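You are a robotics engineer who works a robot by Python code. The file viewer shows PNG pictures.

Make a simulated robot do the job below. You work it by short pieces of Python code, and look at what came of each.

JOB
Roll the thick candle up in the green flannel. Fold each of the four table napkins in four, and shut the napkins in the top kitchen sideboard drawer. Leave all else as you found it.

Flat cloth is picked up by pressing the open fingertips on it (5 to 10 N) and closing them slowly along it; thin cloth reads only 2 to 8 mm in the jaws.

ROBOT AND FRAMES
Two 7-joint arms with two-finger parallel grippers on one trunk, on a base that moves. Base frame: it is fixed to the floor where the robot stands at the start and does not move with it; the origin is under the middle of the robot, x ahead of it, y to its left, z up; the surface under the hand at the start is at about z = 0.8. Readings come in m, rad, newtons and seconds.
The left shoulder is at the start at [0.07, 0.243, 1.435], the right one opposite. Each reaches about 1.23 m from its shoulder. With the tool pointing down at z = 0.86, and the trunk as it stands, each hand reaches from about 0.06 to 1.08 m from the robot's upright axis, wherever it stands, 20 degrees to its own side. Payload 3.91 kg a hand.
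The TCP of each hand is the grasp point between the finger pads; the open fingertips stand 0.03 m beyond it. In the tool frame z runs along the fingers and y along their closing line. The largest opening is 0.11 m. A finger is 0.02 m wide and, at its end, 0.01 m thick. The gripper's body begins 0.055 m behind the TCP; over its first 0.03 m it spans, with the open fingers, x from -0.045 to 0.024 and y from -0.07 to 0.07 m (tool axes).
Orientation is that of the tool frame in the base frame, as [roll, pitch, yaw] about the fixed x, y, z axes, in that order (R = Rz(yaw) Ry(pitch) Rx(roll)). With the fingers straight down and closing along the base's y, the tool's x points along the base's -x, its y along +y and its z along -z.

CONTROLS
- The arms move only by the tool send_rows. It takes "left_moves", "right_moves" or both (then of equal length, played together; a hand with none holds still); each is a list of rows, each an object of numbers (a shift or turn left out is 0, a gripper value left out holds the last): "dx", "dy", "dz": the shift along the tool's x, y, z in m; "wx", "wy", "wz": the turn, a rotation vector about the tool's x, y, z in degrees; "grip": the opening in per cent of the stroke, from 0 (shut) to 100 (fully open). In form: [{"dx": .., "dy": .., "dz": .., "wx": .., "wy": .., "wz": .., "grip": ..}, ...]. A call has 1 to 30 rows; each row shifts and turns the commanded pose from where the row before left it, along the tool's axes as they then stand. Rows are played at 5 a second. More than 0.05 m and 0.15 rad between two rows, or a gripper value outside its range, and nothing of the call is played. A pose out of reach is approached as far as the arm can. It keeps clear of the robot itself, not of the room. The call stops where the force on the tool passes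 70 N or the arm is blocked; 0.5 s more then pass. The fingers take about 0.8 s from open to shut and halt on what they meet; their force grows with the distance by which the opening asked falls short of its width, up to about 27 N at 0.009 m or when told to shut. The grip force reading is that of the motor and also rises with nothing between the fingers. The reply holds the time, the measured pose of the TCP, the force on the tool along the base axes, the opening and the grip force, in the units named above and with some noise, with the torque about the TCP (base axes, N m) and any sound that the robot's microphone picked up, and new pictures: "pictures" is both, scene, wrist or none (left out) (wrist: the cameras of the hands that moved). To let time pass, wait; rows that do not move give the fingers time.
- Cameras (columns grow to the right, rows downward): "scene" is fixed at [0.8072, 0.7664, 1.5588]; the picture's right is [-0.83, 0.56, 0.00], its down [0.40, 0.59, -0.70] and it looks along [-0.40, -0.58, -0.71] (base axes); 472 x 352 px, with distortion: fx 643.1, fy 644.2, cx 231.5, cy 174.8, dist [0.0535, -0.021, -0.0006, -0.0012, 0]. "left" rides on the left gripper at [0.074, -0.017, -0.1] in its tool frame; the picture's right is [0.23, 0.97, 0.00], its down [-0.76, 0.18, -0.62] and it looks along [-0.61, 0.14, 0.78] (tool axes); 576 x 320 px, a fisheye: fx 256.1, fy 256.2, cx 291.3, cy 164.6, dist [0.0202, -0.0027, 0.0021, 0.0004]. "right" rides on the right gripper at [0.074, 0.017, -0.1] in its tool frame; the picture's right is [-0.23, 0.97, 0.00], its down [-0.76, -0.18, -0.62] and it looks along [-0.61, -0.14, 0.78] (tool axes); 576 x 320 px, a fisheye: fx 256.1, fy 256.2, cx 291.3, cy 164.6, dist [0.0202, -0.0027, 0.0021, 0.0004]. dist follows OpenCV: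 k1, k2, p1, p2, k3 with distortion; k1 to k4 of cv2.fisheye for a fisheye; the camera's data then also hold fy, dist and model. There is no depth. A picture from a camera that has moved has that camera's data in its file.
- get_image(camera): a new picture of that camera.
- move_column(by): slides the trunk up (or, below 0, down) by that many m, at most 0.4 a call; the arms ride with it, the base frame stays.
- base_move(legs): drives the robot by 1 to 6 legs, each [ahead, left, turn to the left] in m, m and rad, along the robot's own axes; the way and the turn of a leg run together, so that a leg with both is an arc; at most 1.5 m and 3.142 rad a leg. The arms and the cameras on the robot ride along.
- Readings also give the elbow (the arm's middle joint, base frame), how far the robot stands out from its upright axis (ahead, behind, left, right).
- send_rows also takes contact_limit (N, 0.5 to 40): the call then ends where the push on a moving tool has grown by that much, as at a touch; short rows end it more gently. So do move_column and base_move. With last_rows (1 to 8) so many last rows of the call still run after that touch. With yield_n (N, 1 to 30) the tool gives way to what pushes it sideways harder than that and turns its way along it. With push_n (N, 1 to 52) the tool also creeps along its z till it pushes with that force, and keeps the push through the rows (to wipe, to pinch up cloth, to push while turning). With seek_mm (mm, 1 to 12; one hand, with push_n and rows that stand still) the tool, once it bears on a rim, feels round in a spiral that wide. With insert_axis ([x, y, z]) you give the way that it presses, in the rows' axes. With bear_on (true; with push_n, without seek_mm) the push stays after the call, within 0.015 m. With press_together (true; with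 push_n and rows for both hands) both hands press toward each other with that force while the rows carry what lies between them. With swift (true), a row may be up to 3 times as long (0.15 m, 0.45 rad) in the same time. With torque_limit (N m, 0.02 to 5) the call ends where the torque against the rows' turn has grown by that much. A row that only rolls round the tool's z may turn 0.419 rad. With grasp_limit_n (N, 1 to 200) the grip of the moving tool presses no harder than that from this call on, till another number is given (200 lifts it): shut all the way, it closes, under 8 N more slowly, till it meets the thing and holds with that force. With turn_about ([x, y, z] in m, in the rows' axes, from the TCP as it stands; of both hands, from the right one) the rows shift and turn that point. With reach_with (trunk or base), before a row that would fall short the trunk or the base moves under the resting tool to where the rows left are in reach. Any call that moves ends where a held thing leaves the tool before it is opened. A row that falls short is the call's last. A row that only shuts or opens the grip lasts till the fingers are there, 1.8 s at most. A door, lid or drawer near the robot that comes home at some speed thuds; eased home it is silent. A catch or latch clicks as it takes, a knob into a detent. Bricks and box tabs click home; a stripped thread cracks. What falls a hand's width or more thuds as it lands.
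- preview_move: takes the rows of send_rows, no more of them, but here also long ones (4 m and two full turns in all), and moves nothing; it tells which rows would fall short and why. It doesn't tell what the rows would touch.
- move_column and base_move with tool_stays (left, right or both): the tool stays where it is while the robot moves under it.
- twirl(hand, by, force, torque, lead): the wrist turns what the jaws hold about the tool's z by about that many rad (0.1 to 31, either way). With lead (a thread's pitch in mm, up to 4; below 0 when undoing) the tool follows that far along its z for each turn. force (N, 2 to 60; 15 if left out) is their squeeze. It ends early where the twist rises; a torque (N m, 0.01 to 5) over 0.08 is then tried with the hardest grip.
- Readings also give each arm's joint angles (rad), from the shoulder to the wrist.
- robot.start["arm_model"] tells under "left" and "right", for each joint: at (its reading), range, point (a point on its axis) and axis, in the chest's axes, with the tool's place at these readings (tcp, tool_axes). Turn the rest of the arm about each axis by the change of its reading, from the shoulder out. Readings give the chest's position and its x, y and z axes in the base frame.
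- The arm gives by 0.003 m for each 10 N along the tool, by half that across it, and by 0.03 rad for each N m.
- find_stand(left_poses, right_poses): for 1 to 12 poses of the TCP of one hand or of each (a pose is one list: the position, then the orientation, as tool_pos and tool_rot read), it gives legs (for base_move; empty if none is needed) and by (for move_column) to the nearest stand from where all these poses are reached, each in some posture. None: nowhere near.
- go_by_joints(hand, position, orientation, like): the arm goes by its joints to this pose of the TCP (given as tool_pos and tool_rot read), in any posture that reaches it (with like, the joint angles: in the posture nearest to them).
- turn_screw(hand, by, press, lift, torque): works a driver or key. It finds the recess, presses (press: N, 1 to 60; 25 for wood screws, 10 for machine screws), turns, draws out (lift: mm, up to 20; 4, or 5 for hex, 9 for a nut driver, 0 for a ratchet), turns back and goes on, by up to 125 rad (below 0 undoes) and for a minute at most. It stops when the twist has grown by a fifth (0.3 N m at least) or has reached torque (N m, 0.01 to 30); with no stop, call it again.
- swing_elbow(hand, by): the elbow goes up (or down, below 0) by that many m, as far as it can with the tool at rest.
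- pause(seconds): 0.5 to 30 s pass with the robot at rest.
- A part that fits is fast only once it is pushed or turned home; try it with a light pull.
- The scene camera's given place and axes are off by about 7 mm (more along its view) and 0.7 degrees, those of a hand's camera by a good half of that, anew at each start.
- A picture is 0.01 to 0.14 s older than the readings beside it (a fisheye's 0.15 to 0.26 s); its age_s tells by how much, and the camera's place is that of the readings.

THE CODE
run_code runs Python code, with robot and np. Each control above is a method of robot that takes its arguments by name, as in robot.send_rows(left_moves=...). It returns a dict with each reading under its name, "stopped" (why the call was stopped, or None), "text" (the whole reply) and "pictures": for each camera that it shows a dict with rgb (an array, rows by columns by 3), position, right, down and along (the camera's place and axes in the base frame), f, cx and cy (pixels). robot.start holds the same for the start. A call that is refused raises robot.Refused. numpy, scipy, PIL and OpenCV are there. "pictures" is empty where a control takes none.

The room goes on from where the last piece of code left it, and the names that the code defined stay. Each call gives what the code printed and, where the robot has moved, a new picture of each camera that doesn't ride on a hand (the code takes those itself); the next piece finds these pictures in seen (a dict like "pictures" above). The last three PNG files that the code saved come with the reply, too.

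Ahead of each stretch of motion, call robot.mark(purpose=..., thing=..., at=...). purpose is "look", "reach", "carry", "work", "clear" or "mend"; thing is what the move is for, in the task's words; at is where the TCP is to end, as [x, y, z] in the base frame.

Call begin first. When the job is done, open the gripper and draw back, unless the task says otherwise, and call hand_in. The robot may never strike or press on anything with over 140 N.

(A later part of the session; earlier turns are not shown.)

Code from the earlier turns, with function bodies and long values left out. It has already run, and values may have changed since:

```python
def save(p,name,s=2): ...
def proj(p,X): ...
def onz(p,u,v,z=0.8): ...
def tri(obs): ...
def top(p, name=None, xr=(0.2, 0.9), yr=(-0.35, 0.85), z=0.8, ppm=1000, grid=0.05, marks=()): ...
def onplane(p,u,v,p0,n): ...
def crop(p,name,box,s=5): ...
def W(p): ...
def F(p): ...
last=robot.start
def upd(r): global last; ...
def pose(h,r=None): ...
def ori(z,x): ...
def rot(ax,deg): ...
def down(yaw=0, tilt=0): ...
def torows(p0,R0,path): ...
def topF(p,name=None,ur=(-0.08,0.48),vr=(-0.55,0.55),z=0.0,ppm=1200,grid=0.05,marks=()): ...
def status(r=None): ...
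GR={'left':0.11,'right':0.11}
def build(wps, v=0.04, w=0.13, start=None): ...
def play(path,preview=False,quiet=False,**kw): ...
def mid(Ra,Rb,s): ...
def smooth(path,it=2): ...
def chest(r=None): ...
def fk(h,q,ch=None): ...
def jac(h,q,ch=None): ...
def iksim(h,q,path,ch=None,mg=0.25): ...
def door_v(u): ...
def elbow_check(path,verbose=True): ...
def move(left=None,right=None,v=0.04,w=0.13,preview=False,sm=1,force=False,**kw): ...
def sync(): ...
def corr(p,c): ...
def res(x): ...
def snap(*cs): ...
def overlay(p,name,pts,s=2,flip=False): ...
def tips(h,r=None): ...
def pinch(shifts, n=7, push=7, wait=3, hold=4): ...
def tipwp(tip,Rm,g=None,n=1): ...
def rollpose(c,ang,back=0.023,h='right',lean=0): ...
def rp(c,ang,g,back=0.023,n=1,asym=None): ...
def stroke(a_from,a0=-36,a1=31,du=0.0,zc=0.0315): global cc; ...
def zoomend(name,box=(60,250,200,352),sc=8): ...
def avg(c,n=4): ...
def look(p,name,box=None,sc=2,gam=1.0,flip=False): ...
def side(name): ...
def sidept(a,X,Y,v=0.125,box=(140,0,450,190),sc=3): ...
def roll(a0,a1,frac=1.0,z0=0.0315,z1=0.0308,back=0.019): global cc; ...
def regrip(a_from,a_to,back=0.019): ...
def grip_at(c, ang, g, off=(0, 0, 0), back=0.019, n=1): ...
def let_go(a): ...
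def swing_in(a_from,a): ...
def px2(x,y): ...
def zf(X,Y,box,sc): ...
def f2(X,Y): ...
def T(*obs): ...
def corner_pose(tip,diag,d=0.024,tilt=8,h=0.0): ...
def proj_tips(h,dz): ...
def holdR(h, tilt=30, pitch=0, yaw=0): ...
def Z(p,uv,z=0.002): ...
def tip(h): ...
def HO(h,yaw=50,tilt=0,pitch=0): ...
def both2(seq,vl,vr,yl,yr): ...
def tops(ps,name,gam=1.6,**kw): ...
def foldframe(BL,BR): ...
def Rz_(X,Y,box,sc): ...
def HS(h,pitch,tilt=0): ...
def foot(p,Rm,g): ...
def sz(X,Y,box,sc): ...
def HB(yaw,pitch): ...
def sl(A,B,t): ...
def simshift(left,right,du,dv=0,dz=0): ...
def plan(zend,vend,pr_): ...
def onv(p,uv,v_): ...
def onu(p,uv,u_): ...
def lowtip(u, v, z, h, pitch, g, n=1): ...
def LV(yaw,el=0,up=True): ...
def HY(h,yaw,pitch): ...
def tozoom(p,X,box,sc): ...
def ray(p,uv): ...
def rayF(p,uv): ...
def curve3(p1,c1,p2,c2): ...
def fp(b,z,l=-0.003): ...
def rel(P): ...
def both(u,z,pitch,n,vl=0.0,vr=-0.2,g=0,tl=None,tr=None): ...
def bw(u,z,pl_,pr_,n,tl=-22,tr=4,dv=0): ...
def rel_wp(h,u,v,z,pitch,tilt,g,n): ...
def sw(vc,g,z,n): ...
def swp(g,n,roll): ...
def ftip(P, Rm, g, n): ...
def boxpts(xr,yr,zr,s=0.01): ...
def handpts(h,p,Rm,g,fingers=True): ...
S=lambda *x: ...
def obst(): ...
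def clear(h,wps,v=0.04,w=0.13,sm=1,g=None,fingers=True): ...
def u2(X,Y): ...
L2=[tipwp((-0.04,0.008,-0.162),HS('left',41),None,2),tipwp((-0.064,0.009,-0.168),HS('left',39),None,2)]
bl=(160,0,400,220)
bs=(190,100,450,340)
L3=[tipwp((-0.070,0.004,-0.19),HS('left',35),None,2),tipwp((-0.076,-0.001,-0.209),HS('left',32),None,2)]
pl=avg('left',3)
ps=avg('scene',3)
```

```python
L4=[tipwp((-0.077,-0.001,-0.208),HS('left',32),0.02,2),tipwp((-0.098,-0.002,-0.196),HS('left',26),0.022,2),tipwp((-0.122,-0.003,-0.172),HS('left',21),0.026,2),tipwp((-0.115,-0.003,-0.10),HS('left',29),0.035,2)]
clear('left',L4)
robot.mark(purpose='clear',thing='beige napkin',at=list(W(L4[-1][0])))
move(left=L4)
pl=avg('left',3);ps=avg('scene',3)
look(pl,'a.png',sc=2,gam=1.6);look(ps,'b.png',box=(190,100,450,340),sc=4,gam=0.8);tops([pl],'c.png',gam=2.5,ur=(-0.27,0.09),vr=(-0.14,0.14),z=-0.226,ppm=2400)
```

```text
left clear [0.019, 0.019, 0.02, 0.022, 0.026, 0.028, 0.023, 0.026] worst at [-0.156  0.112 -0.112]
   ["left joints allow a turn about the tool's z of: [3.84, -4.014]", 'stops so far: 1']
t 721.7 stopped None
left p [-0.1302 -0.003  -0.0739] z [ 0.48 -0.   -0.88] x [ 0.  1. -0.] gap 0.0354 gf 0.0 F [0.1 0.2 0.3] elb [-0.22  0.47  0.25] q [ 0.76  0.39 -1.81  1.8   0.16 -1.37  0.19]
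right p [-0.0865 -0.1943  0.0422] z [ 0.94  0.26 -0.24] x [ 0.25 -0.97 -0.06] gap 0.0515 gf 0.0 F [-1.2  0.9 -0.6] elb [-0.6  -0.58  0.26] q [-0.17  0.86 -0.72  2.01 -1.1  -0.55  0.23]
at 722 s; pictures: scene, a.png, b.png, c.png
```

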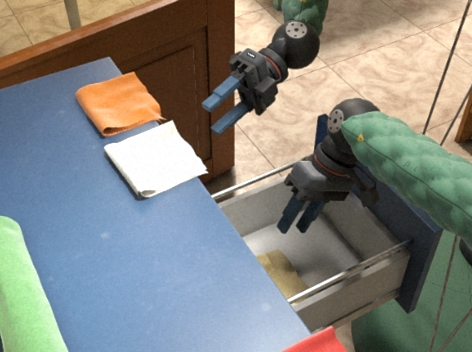

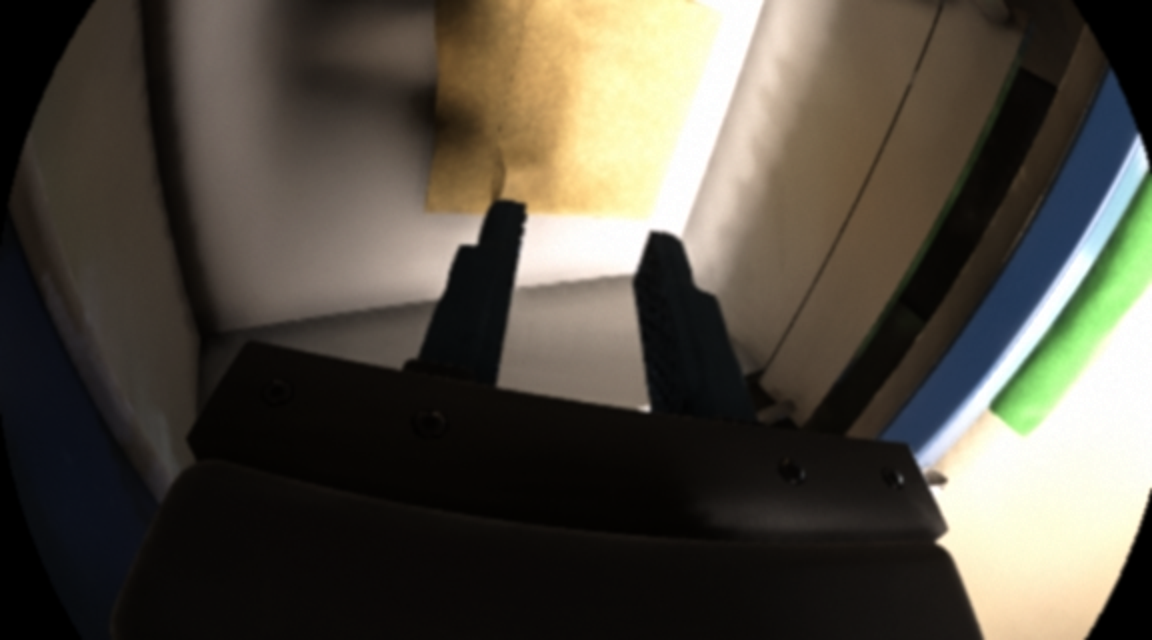

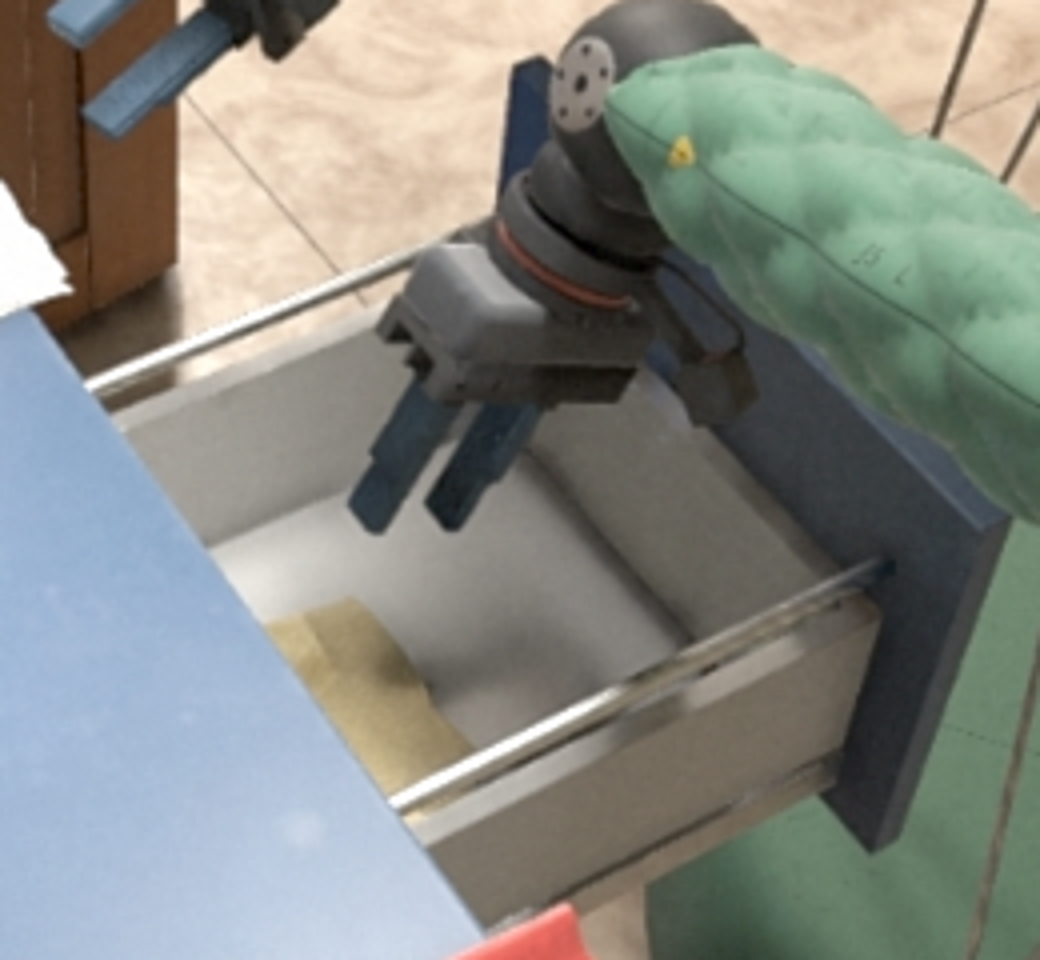

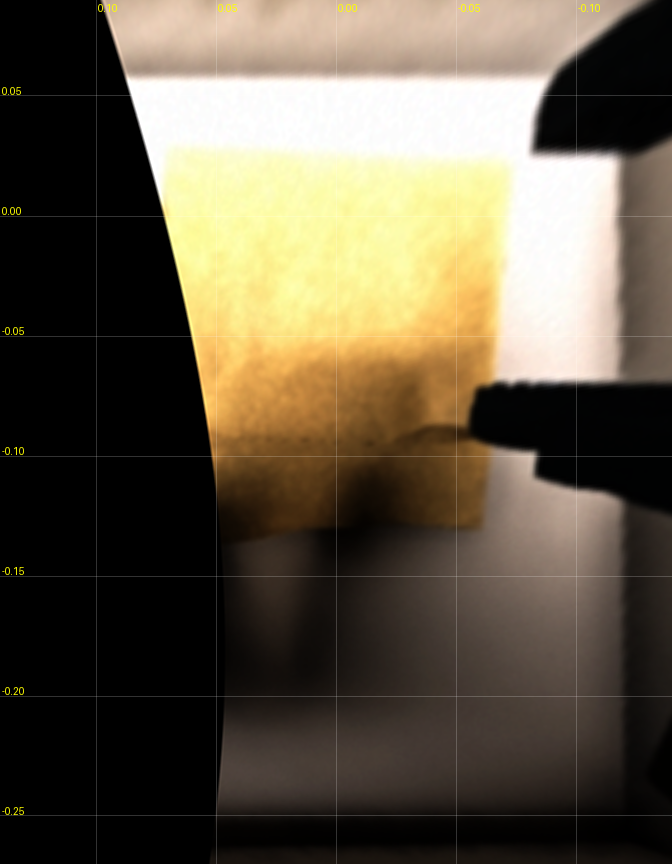

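```python
import types
g_=[k for k,v_ in globals().items() if isinstance(v_,types.FunctionType)]
print(g_)
pl=avg('left',6);ps=avg('scene',6)
look(pl,'a.png',box=(190,0,390,140),sc=6,gam=1.8);look(ps,'b.png',box=(240,235,320,315),sc=12,gam=1.0)
pl_b1=pl;ps_b1=ps
```

```text
['save', 'proj', 'ray', 'onz', 'tri', 'top', 'S', 'onplane', 'crop', 'W', 'F', 'upd', 'pose', 'ori', 'rot', 'down', 'torows', 'topF', 'status', 'snap', 'build', 'play', 'move', 'mid', 'smooth', 'chest', 'fk', 'jac', 'iksim', 'door_v', 'elbow_check', 'sync', 'least_squares', 'corr', 'res', 'overlay', 'tips', 'pinch', 'tipwp', 'rollpose', 'rp', 'stroke', 'zoomend', 'avg', 'look', 'side', 'regrip', 'sidept', 'roll', 'grip_at', 'let_go', 'swing_in', 'px2', 'zf', 'f2', 'T', 'corner_pose', 'proj_tips', 'holdR', 'Z', 'tip', 'both', 'tops', 'HO', 'both2', 'foldframe', 'f', 'Rz_', 'HS', 'fn', 'foot', 'sz', 'HB', 'sl', 'plan', 'simshift', 'onv', 'onu', 'lowtip', 'LV', 'HY', 'tozoom', 'curve3', 'rayF', 'fp', 'rel', 'bw', 'rel_wp', 'sw', 'swp', 'ftip', 'boxpts', 'handpts', 'obst', 'clear', 'u2']
at 722 s; pictures: a.png, b.png
```

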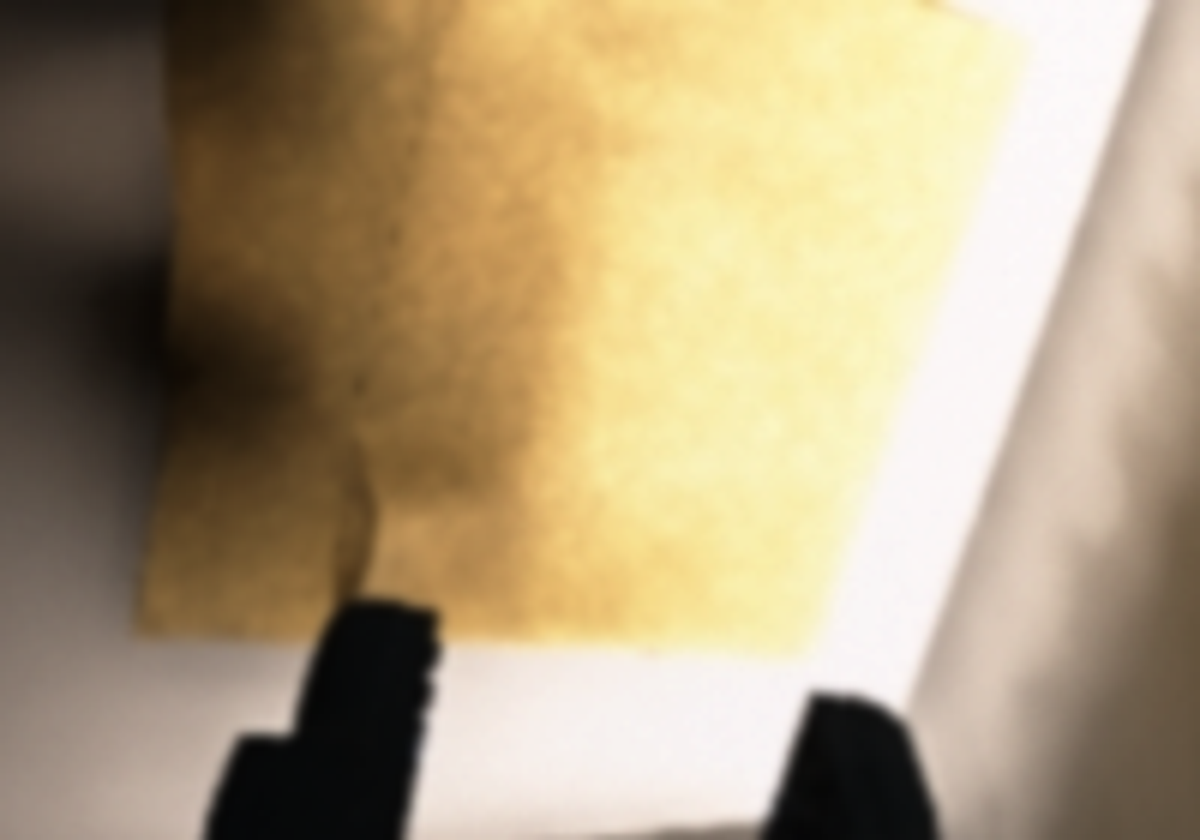

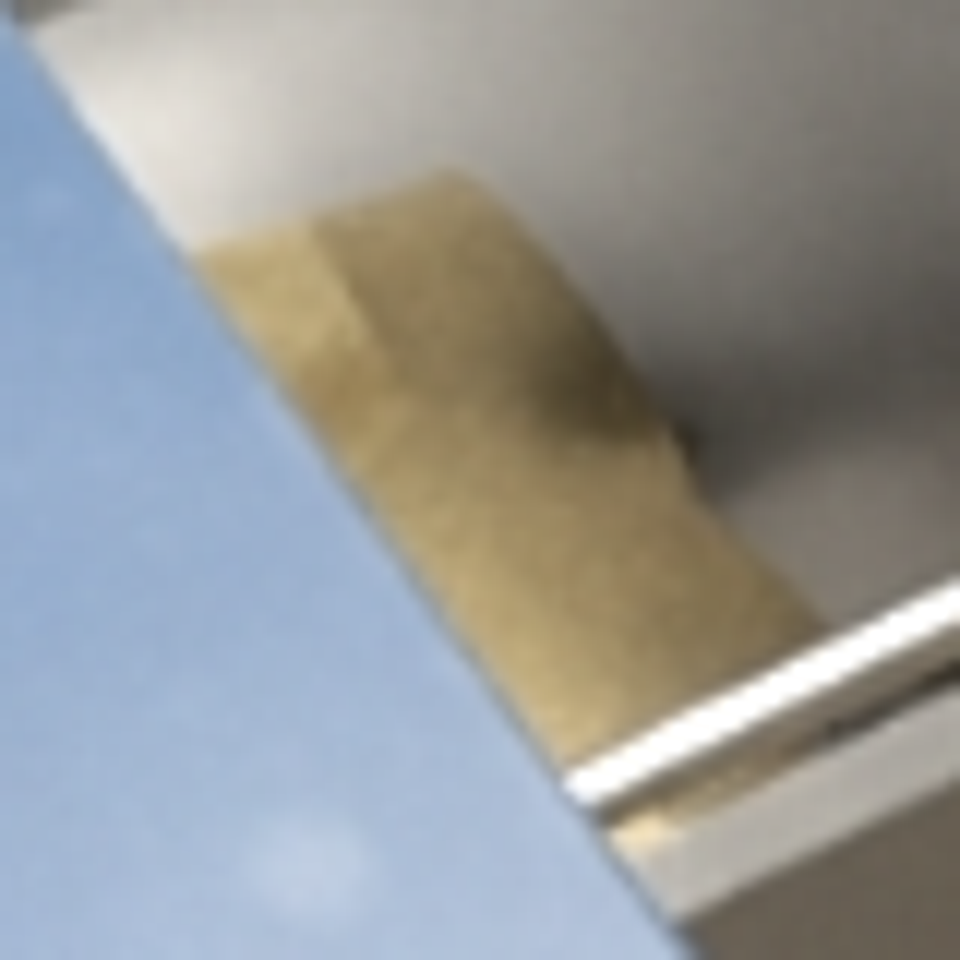

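```python
bl=(190,0,390,140);bs=(240,235,320,315)
T((pl,sz(135,638,bl,6)),(ps,sz(452,168,bs,12)))
for xy in [(135,638),(150,400),(165,20),(340,590),(372,510),(360,385),(395,235),(435,30),(805,655),(1025,35)]:
    print(xy,Z(pl,sz(*xy,bl,6),-0.224).round(4))
for xy in [(452,168),(310,225),(395,380),(700,500),(820,620)]:
    print(xy,Z(ps,sz(*xy,bs,12),-0.224).round(4))
```

```text
[-0.1286 -0.0645 -0.2303] [[np.float64(0.2), np.float64(1.1)], [np.float64(0.3), np.float64(0.5)]]
(135, 638) [-0.1307 -0.0598 -0.224 ]
(150, 400) [-0.1317 -0.016  -0.224 ]
(165, 20) [-0.1368  0.045  -0.224 ]
(340, 590) [-0.0931 -0.0525 -0.224 ]
(372, 510) [-0.0894 -0.0368 -0.224 ]
(360, 385) [-0.0956 -0.0133 -0.224 ]
(395, 235) [-0.0941  0.0133 -0.224 ]
(435, 30) [-0.0941  0.0478 -0.224 ]
(805, 655) [ 0.0194 -0.0709 -0.224 ]
(1025, 35) [ 0.0249  0.0711 -0.224 ]
(452, 168) [-0.126  -0.0619 -0.224 ]
(310, 225) [-0.1003 -0.0632 -0.224 ]
(395, 380) [-0.0964 -0.0306 -0.224 ]
(700, 500) [-0.1258  0.0116 -0.224 ]
(820, 620) [-0.1298  0.039  -0.224 ]
at 722 s; pictures: none, as the robot has not moved
```

```python
RB=HB(3,4)
R0=pose('left')[1]
Lm=[tipwp((-0.10,0.0,-0.12),sl(R0,RB,0.5),0.06,6),tipwp((-0.081,0.004,-0.175),RB,0.078,6),tipwp((-0.079,0.004,-0.213),RB,0.078,2)]
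clear('left',Lm)
move(left=Lm,preview=True)
print(RB.round(2))
```

```text
left clear [0.028, 0.032, 0.037, 0.041, 0.04, 0.04, 0.039, 0.037, 0.035, 0.035, 0.037, 0.041, 0.045, 0.043, 0.036, 0.036] worst at [-0.268  0.01  -0.022]
   left elbow clearance 0.38 at [-0.23  0.47  0.25] end [-0.34  0.41  0.16] minz 0.16 q_end [ 0.4   0.27 -1.21  1.42  0.43 -1.3   1.12] least margin j6 0.57
16 rows: every row is in reach
[[-1.   -0.05  0.07]
 [-0.05  1.    0.  ]
 [-0.07 -0.   -1.  ]]
at 722 s; pictures: scene
```

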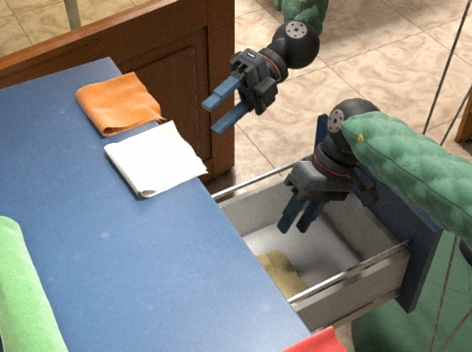

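```python
RB=HB(1,4)
Lm=[tipwp((-0.10,0.0,-0.12),sl(R0,RB,0.5),0.06,6),tipwp((-0.081,0.004,-0.175),RB,0.078,6),tipwp((-0.079,0.004,-0.213),RB,0.078,2)]
robot.mark(purpose='mend',thing='beige napkin: line up its halves',at=list(W(Lm[-1][0])))
move(left=Lm)
pl=avg('left',4);ps=avg('scene',3)
look(pl,'a.png',sc=2,gam=1.6);look(ps,'b.png',box=(190,100,450,340),sc=4,gam=0.8);tops([pl],'c.png',gam=2.0,ur=(-0.2,0.09),vr=(-0.14,0.14),z=-0.228,ppm=3000)
pl_b2=pl
```

```text
["left joints allow a turn about the tool's z of: [4.887, -2.443]", 'stops so far: 1']
t 725.5 stopped None
left p [-0.0804  0.0039 -0.183 ] z [ 0.07 -0.   -1.  ] x [-1.   -0.02 -0.07] gap 0.0783 gf 0.0 F [-0.2  0.3  0.3] elb [-0.34  0.42  0.15] q [ 0.4   0.28 -1.22  1.43  0.42 -1.31  1.11]
right p [-0.0866 -0.1943  0.0422] z [ 0.94  0.26 -0.24] x [ 0.25 -0.97 -0.06] gap 0.0515 gf 0.0 F [-1.   0.7 -0.8] elb [-0.6  -0.58  0.26] q [-0.17  0.86 -0.72  2.01 -1.1  -0.55  0.23]
at 726 s; pictures: scene, a.png, b.png, c.png
```

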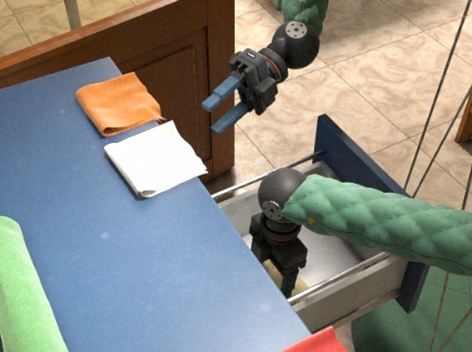

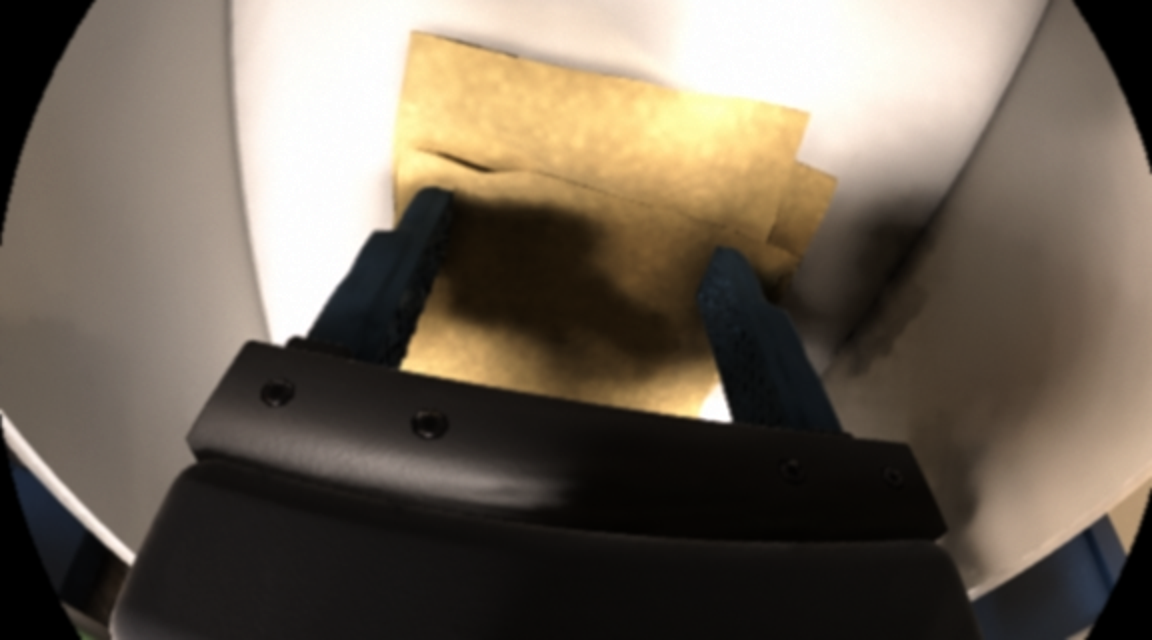

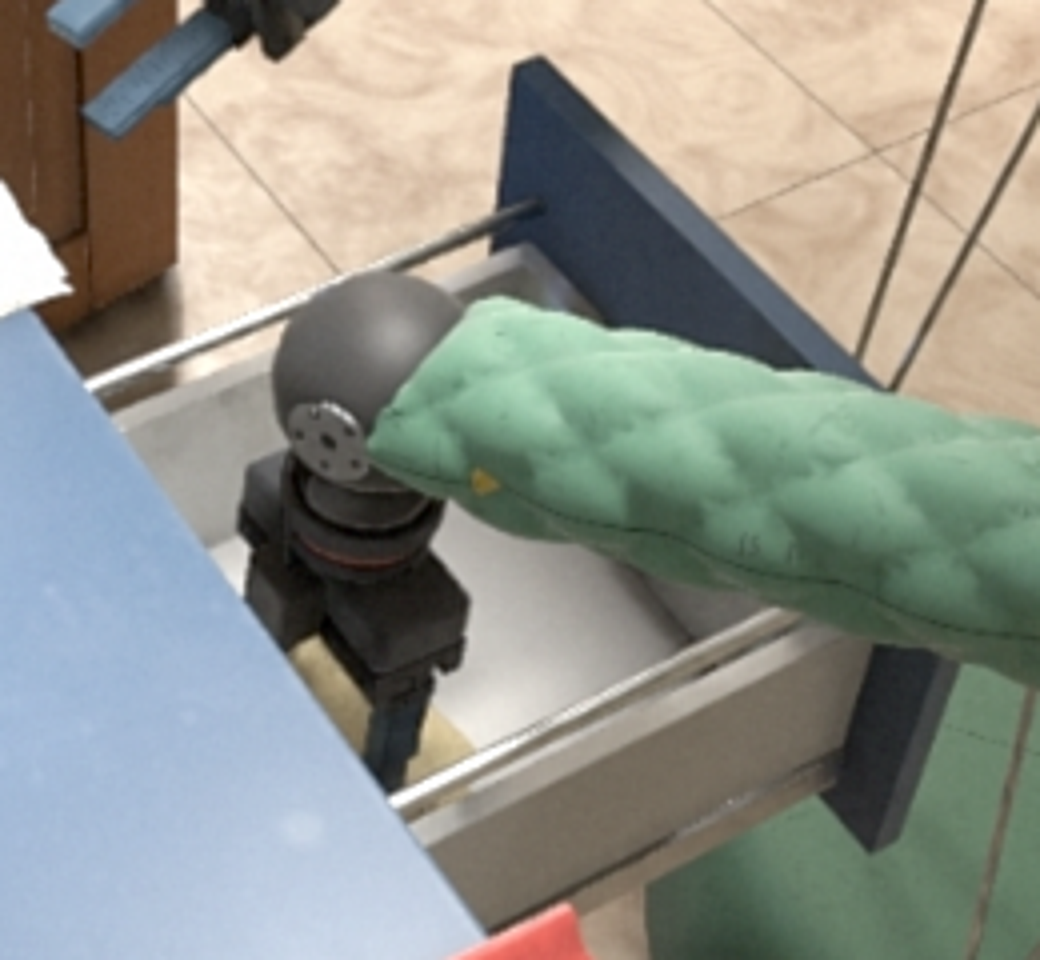

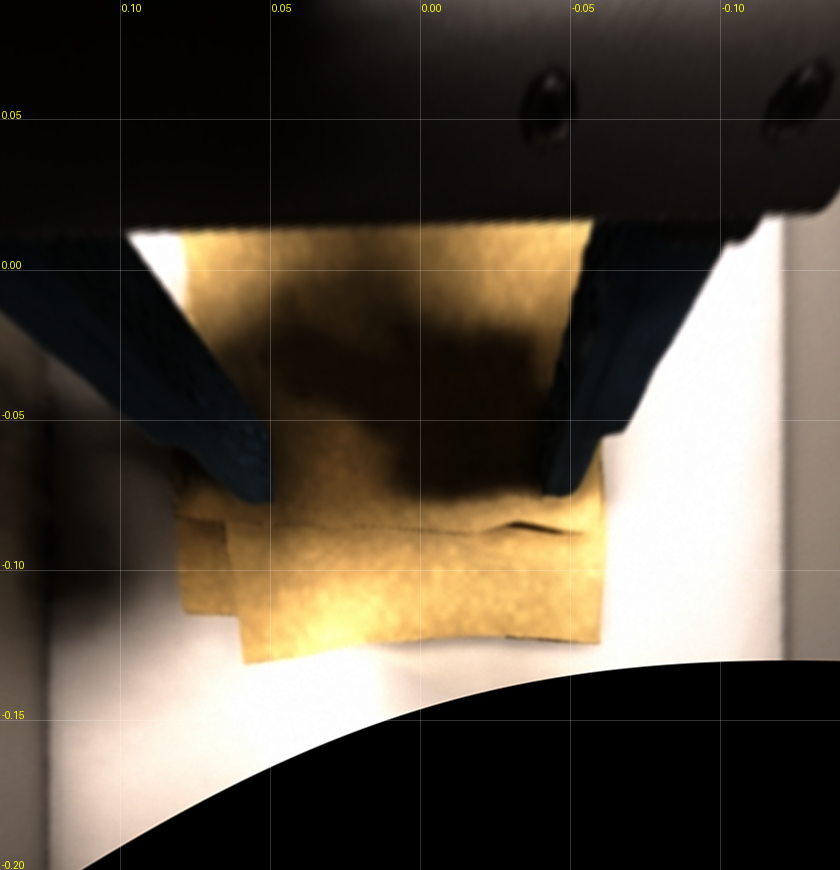

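```python
bl=(190,0,390,140)
T((pl_b1,sz(135,638,bl,6)),(pl_b2,u2(413,31)))
T((pl_b1,sz(372,505,bl,6)),(pl_b2,u2(482,168)))
for xy in [(420,150),(530,172),(620,196),(700,220),(768,242),(800,257),(808,113),(837,178)]:
    print(xy,Z(pl_b2,u2(*xy),-0.229).round(4))
look(pl_b2,'a.png',box=(180,0,440,170),sc=5,gam=1.3)
```

```text
[-0.129  -0.0576 -0.2205] [[np.float64(2.6), np.float64(-0.5)], [np.float64(-0.1), np.float64(-4.9)]]
[-0.0942 -0.0308 -0.212 ] [[np.float64(0.8), np.float64(0.2)], [np.float64(0.5), np.float64(-1.4)]]
(420, 150) [-0.087  -0.0534 -0.229 ]
(530, 172) [-0.0868 -0.0178 -0.229 ]
(620, 196) [-0.0857  0.0117 -0.229 ]
(700, 220) [-0.0846  0.0398 -0.229 ]
(768, 242) [-0.0837  0.0665 -0.229 ]
(800, 257) [-0.0816  0.0813 -0.229 ]
(808, 113) [-0.131   0.0585 -0.229 ]
(837, 178) [-0.1144  0.0787 -0.229 ]
at 726 s; pictures: a.png
```

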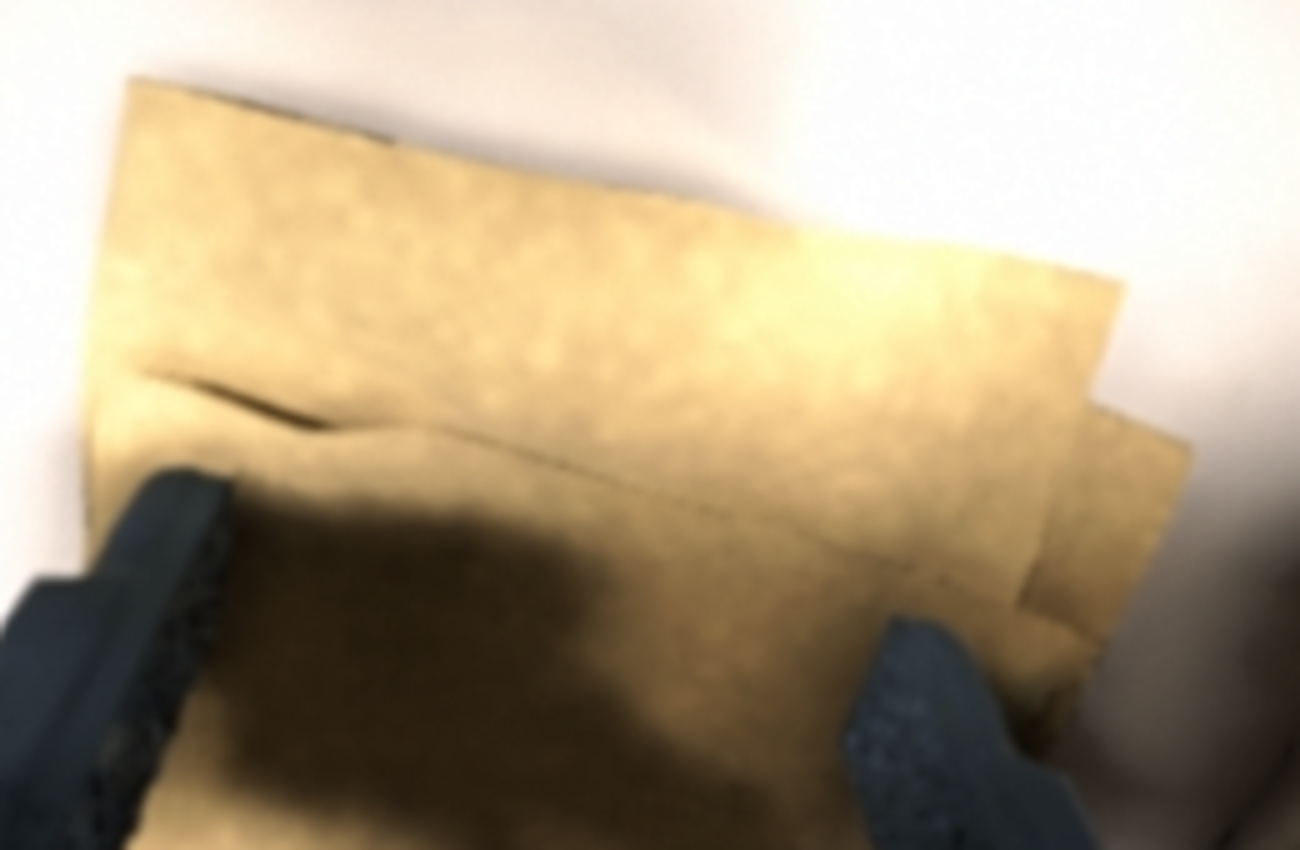

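```python
Lt=[tipwp((-0.070,0.002,-0.217),RB,None,2),tipwp((-0.070,0.002,-0.238),RB,None,10)]
move(left=Lt,contact_limit=2.0,sm=0)
print(tip('left'))
pl=avg('left',4)
look(pl,'a.png',box=(180,0,440,190),sc=5,gam=1.3);pl_b3=pl
```

```text
off left [ 0.0006 -0.0001  0.0172] 0.004
STOPPED stopped in row 6 (left hand): the force on the tool changed by as much as was asked; the commanded pose now lies on the row's line, as far along as the tool got
   ["left joints allow a turn about the tool's z of: [4.887, -2.443]", 'stops so far: 1', "stopped in row 6 (left hand): the force on the tool changed by as much as was asked; the commanded pose now lies on the row's line, as far along as the tool got"]
t 727.2 stopped stopped in row 6 (left hand): the force on the tool changed by as much as was asked; the commanded pose now lies on the row's line, as far along as the tool got
left p [-0.0715  0.0019 -0.1909] z [ 0.07  0.   -1.  ] x [-1.   -0.02 -0.07] gap 0.0684 gf 0.1 F [-0.   0.5  0.9] elb [-0.34  0.41  0.15] q [ 0.41  0.26 -1.22  1.4   0.42 -1.3   1.09]
right p [-0.0862 -0.1944  0.042 ] z [ 0.94  0.26 -0.24] x [ 0.25 -0.97 -0.06] gap 0.0515 gf 0.0 F [-1.1  0.8 -1. ] elb [-0.6  -0.58  0.26] q [-0.17  0.86 -0.72  2.01 -1.1  -0.55  0.23]
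[-0.0695  0.002  -0.2208]
at 728 s; pictures: scene, a.png
```

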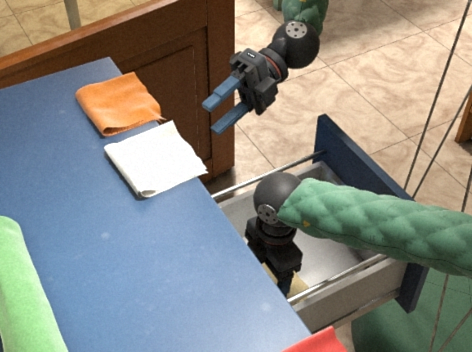

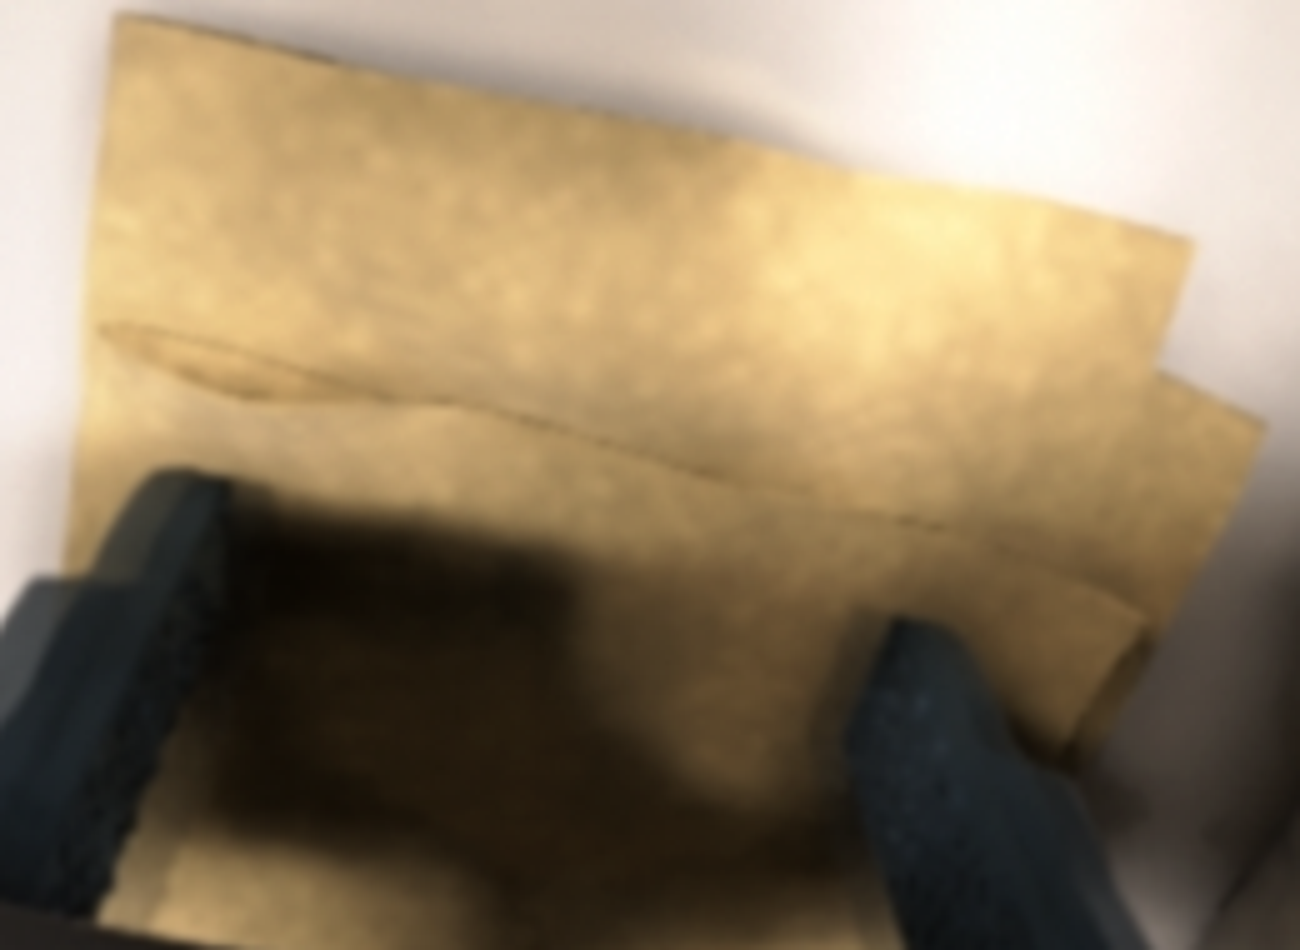

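```python
r=robot.get_image(camera='left');print({k:v_ for k,v_ in r.items() if k not in('pictures','text')});print(GR)
print(last['text'])
```

```text
{'stopped': None, 'taken': ''}
{'left': 0.078, 'right': 0.051250000000000004}
t: 727.2
left_tool_pos: [0.378, 0.2343, 0.6091]
left_tool_rot: [3.14, 0.068, 3.065]
left_wrist_force: [0.0, 0.5, 0.9]
left_moment: [-0.01, 0.01, 0.02]
left_finger_gap: 0.0684
left_grip_force: 0.1
left_joint angles: [0.41, 0.262, -1.215, 1.395, 0.422, -1.295, 1.091]
left_elbow: [0.151, 0.666, 0.953]
right_tool_pos: [0.3445, 0.0403, 0.842]
right_tool_rot: [-1.812, 0.061, -1.415]
right_wrist_force: [-1.0, 0.9, -1.0]
right_moment: [-0.04, -0.17, -0.15]
right_finger_gap: 0.0515
right_grip_force: 0.0
right_joint angles: [-0.169, 0.86, -0.716, 2.009, -1.098, -0.552, 0.23]
right_elbow: [-0.201, -0.29, 1.065]
left joints allow a turn about the tool's z of: [4.887, -2.443]
trunk travel left (down, up): [-0.88, 0.06]
robot x, y, heading: [-0.1752, 0.3476, -0.095]
stands out: [0.61, 0.27, 0.44, 0.74]
chest position: [-0.1673, 0.3421, 1.4347]
chest axes: [[0.9954, -0.0956, -0.0053], [0.0957, 0.9954, 0.0027], [0.005, -0.0032, 1.0]]
stops so far: 1
stopped in row 6 (left hand): the force on the tool changed by as much as was asked; the commanded pose now lies on the row's line, as far along as the tool got
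at 728 s; pictures: none, as the robot has not moved
```

```python
def dragL(d,n,push=2.5,wait=1):
    p,Rm=pose('left');dd=Rm.T@np.array(d,float)/n
    rows=[dict(dx=0.) for _ in range(wait)]+[dict(dx=float(dd[0]),dy=float(dd[1]),dz=float(dd[2])) for _ in range(n)]
    r=upd(robot.send_rows(left_moves=rows,push_n=push));sync();status();print(tip('left'))
dragL((-0.014,0.0005,0),4)
pl=avg('left',4)
look(pl,'a.png',box=(180,0,440,190),sc=5,gam=1.3);pl_b4=pl
tops([pl_b3,pl],'c.png',gam=1.6,ur=(-0.17,0.03),vr=(-0.10,0.11),z=-0.222,ppm=3000)
```

```text
t 728.9 stopped None
left p [-0.0855  0.0029 -0.1913] z [ 0.08  0.   -1.  ] x [-1.   -0.02 -0.08] gap 0.0774 gf 0.0 F [ 0.7 -0.4  3.8] elb [-0.35  0.42  0.15] q [ 0.39  0.27 -1.22  1.42  0.4  -1.3   1.11]
right p [-0.0865 -0.1944  0.0422] z [ 0.94  0.26 -0.24] x [ 0.25 -0.97 -0.06] gap 0.0515 gf 0.1 F [-1.1  0.9 -0.9] elb [-0.6  -0.58  0.26] q [-0.17  0.86 -0.72  2.01 -1.1  -0.55  0.23]
[-0.0832  0.0029 -0.2212]
at 729 s; pictures: scene, a.png, c.png
```

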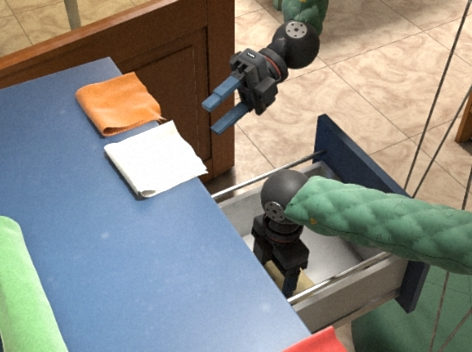

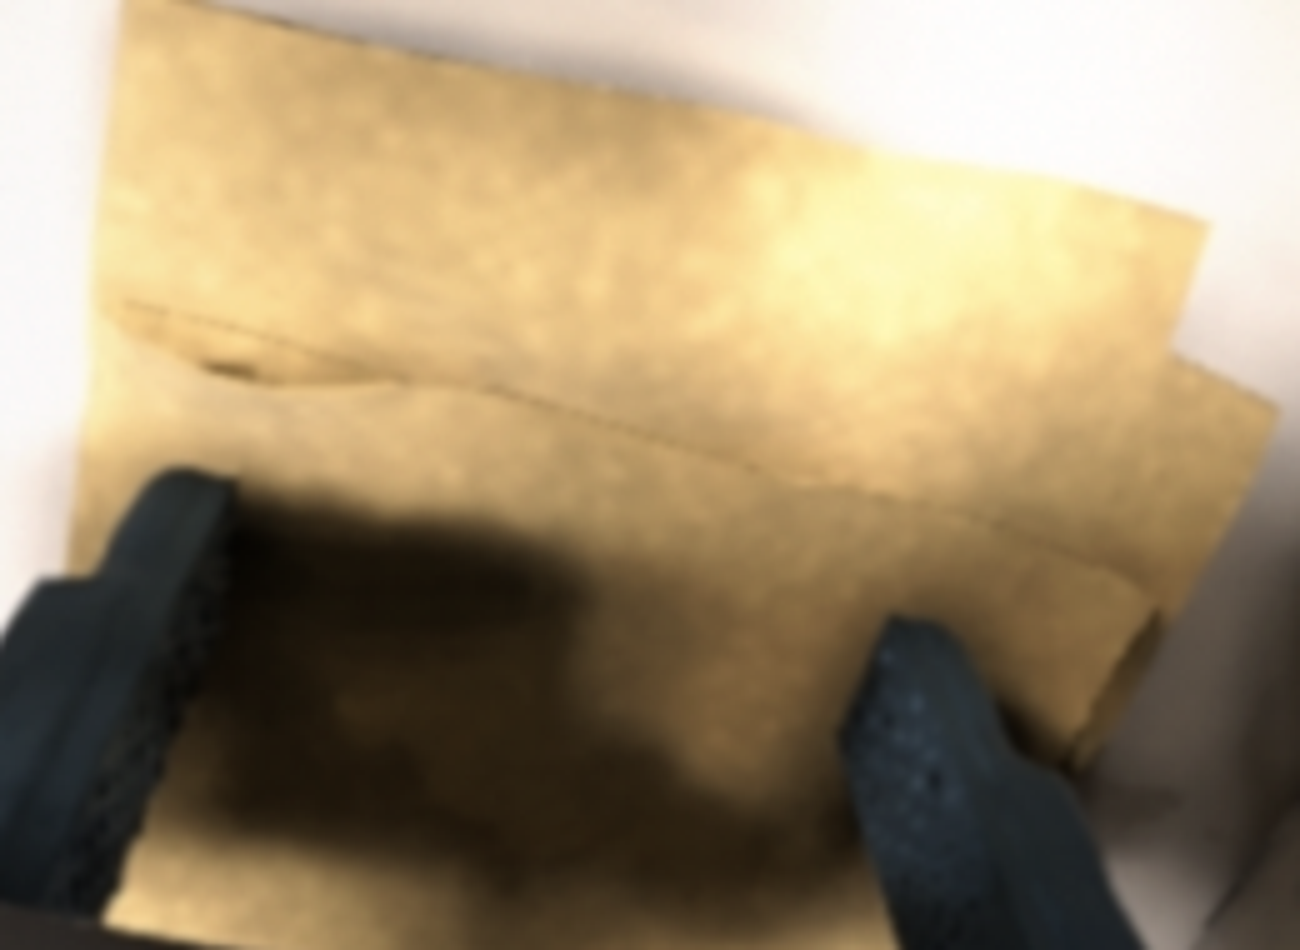

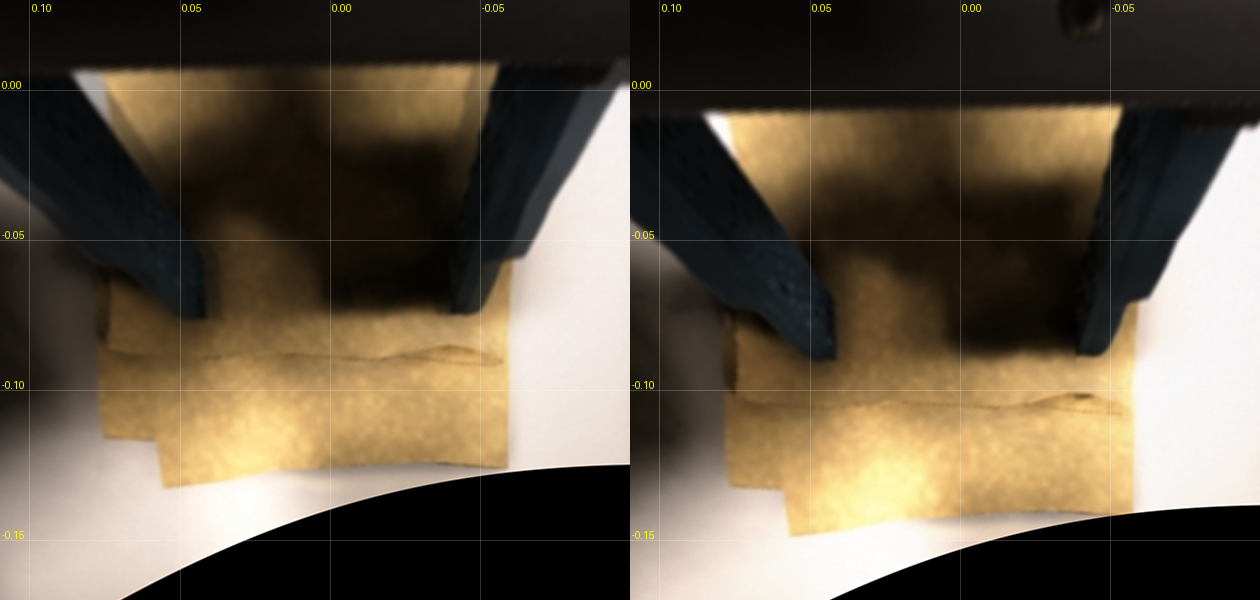

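```python
RP=HS('left',3)
R0=pose('left')[1]
Lm=[tipwp((-0.085,0.003,-0.205),R0,0.078,2),tipwp((-0.105,0.002,-0.185),sl(R0,RP,0.5),0.05,6),tipwp((-0.12,0.002,-0.20),RP,0.027,6),tipwp((-0.12,0.002,-0.215),RP,0.027,2)]
clear('left',Lm)
robot.mark(purpose='mend',thing='beige napkin: pinch the longer half to refold it',at=list(W(Lm[-1][0])))
move(left=Lm)
pl=avg('left',4)
look(pl,'a.png',box=(180,0,440,190),sc=5,gam=1.3);pl_b5=pl
tops([pl],'c.png',gam=1.6,ur=(-0.19,0.03),vr=(-0.10,0.11),z=-0.222,ppm=4000,grid=0.01)
```

```text
left clear [0.039, 0.039, 0.037, 0.036, 0.034, 0.033, 0.032, 0.033, 0.035, 0.036, 0.035, 0.03, 0.026, 0.024, 0.022, 0.022, 0.022, 0.022] worst at [-0.164  0.112 -0.112]
   ["left joints allow a turn about the tool's z of: [3.316, -4.014]", 'stops so far: 1']
t 732.9 stopped None
left p [-0.1214  0.0017 -0.1858] z [ 0.05  0.   -1.  ] x [0. 1. 0.] gap 0.0266 gf 0.0 F [-0.5  0.2  0.2] elb [-0.24  0.44  0.22] q [ 0.67  0.33 -1.67  1.48  0.63 -1.18 -0.17]
right p [-0.0866 -0.1943  0.0422] z [ 0.94  0.26 -0.24] x [ 0.25 -0.97 -0.06] gap 0.0515 gf 0.0 F [-0.5  0.9 -0.9] elb [-0.6  -0.58  0.26] q [-0.17  0.86 -0.72  2.01 -1.1  -0.55  0.23]
at 733 s; pictures: scene, a.png, c.png
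```

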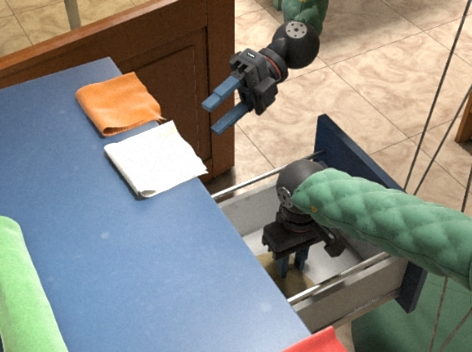

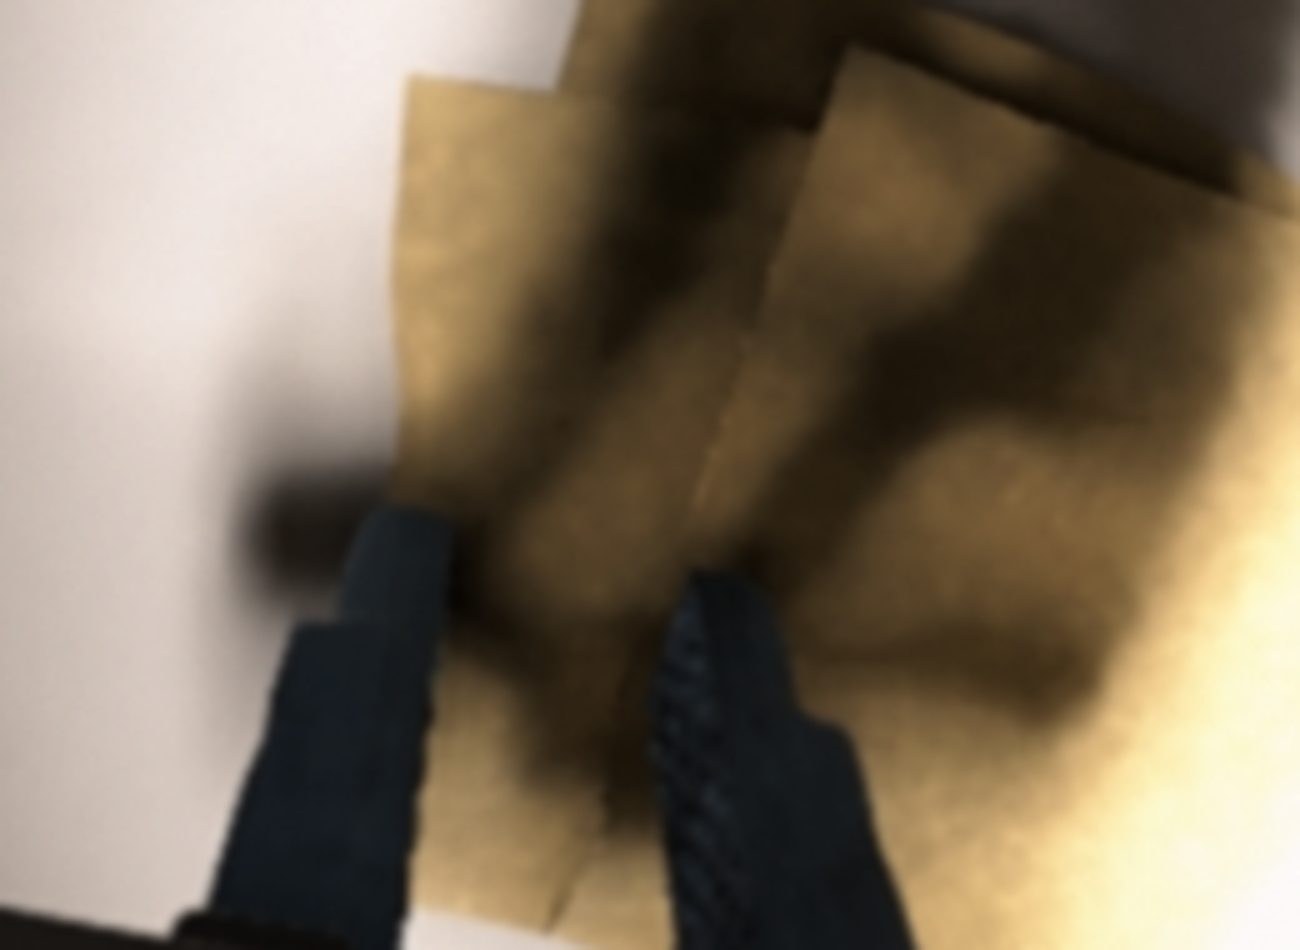

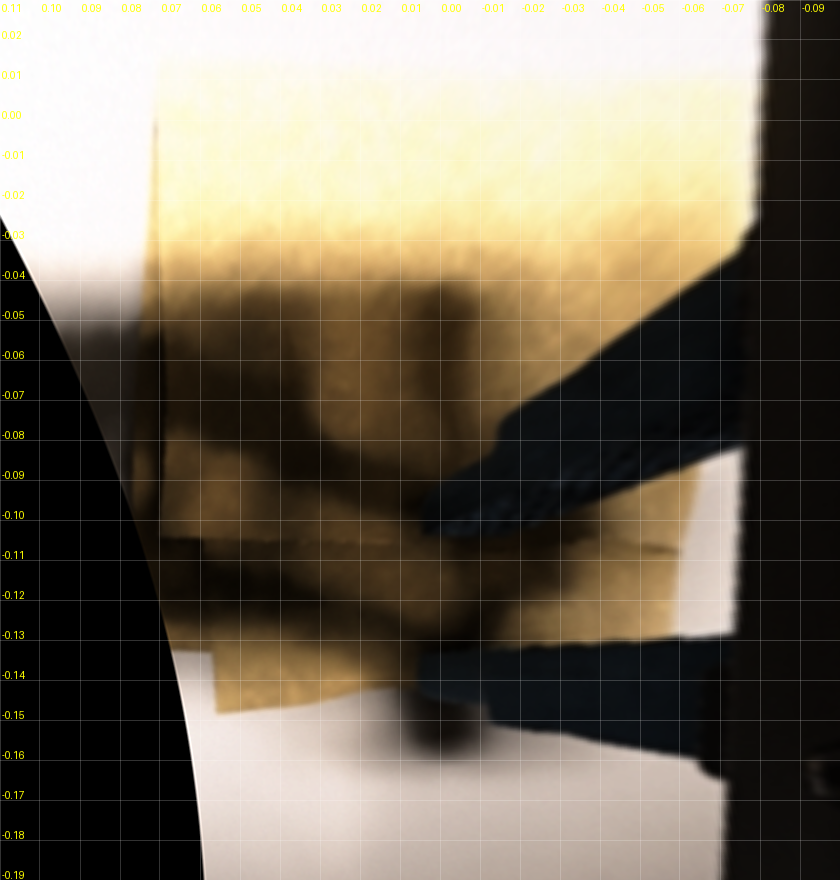

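```python
move(left=[tipwp((-0.1208,0.002,-0.2205),RP,0.027,2)],sm=0,quiet=True)
r=pinch({'left':(0.002,0,0)},n=7,push=7,wait=4,hold=4)
print(tip('left'))
pl=avg('left',4)
look(pl,'a.png',box=(180,0,440,190),sc=5,gam=1.3);pl_b6=pl
```

```text
["left joints allow a turn about the tool's z of: [3.316, -4.014]", 'stops so far: 1']
t 742.7 stopped None
left p [-0.1204  0.0016 -0.1925] z [ 0.05 -0.01 -1.  ] x [ 0.    1.   -0.01] gap 0.0 gf 1.2 F [-1.7  0.1  6.5] elb [-0.24  0.44  0.22] q [ 0.66  0.33 -1.66  1.47  0.63 -1.16 -0.18]
right p [-0.0865 -0.1943  0.0422] z [ 0.94  0.26 -0.24] x [ 0.25 -0.97 -0.06] gap 0.0515 gf 0.1 F [-0.6  0.8 -0.9] elb [-0.6  -0.58  0.26] q [-0.17  0.86 -0.72  2.01 -1.1  -0.55  0.23]
['stops so far: 1']
[-0.1189  0.0013 -0.2225]
at 743 s; pictures: scene, a.png
```

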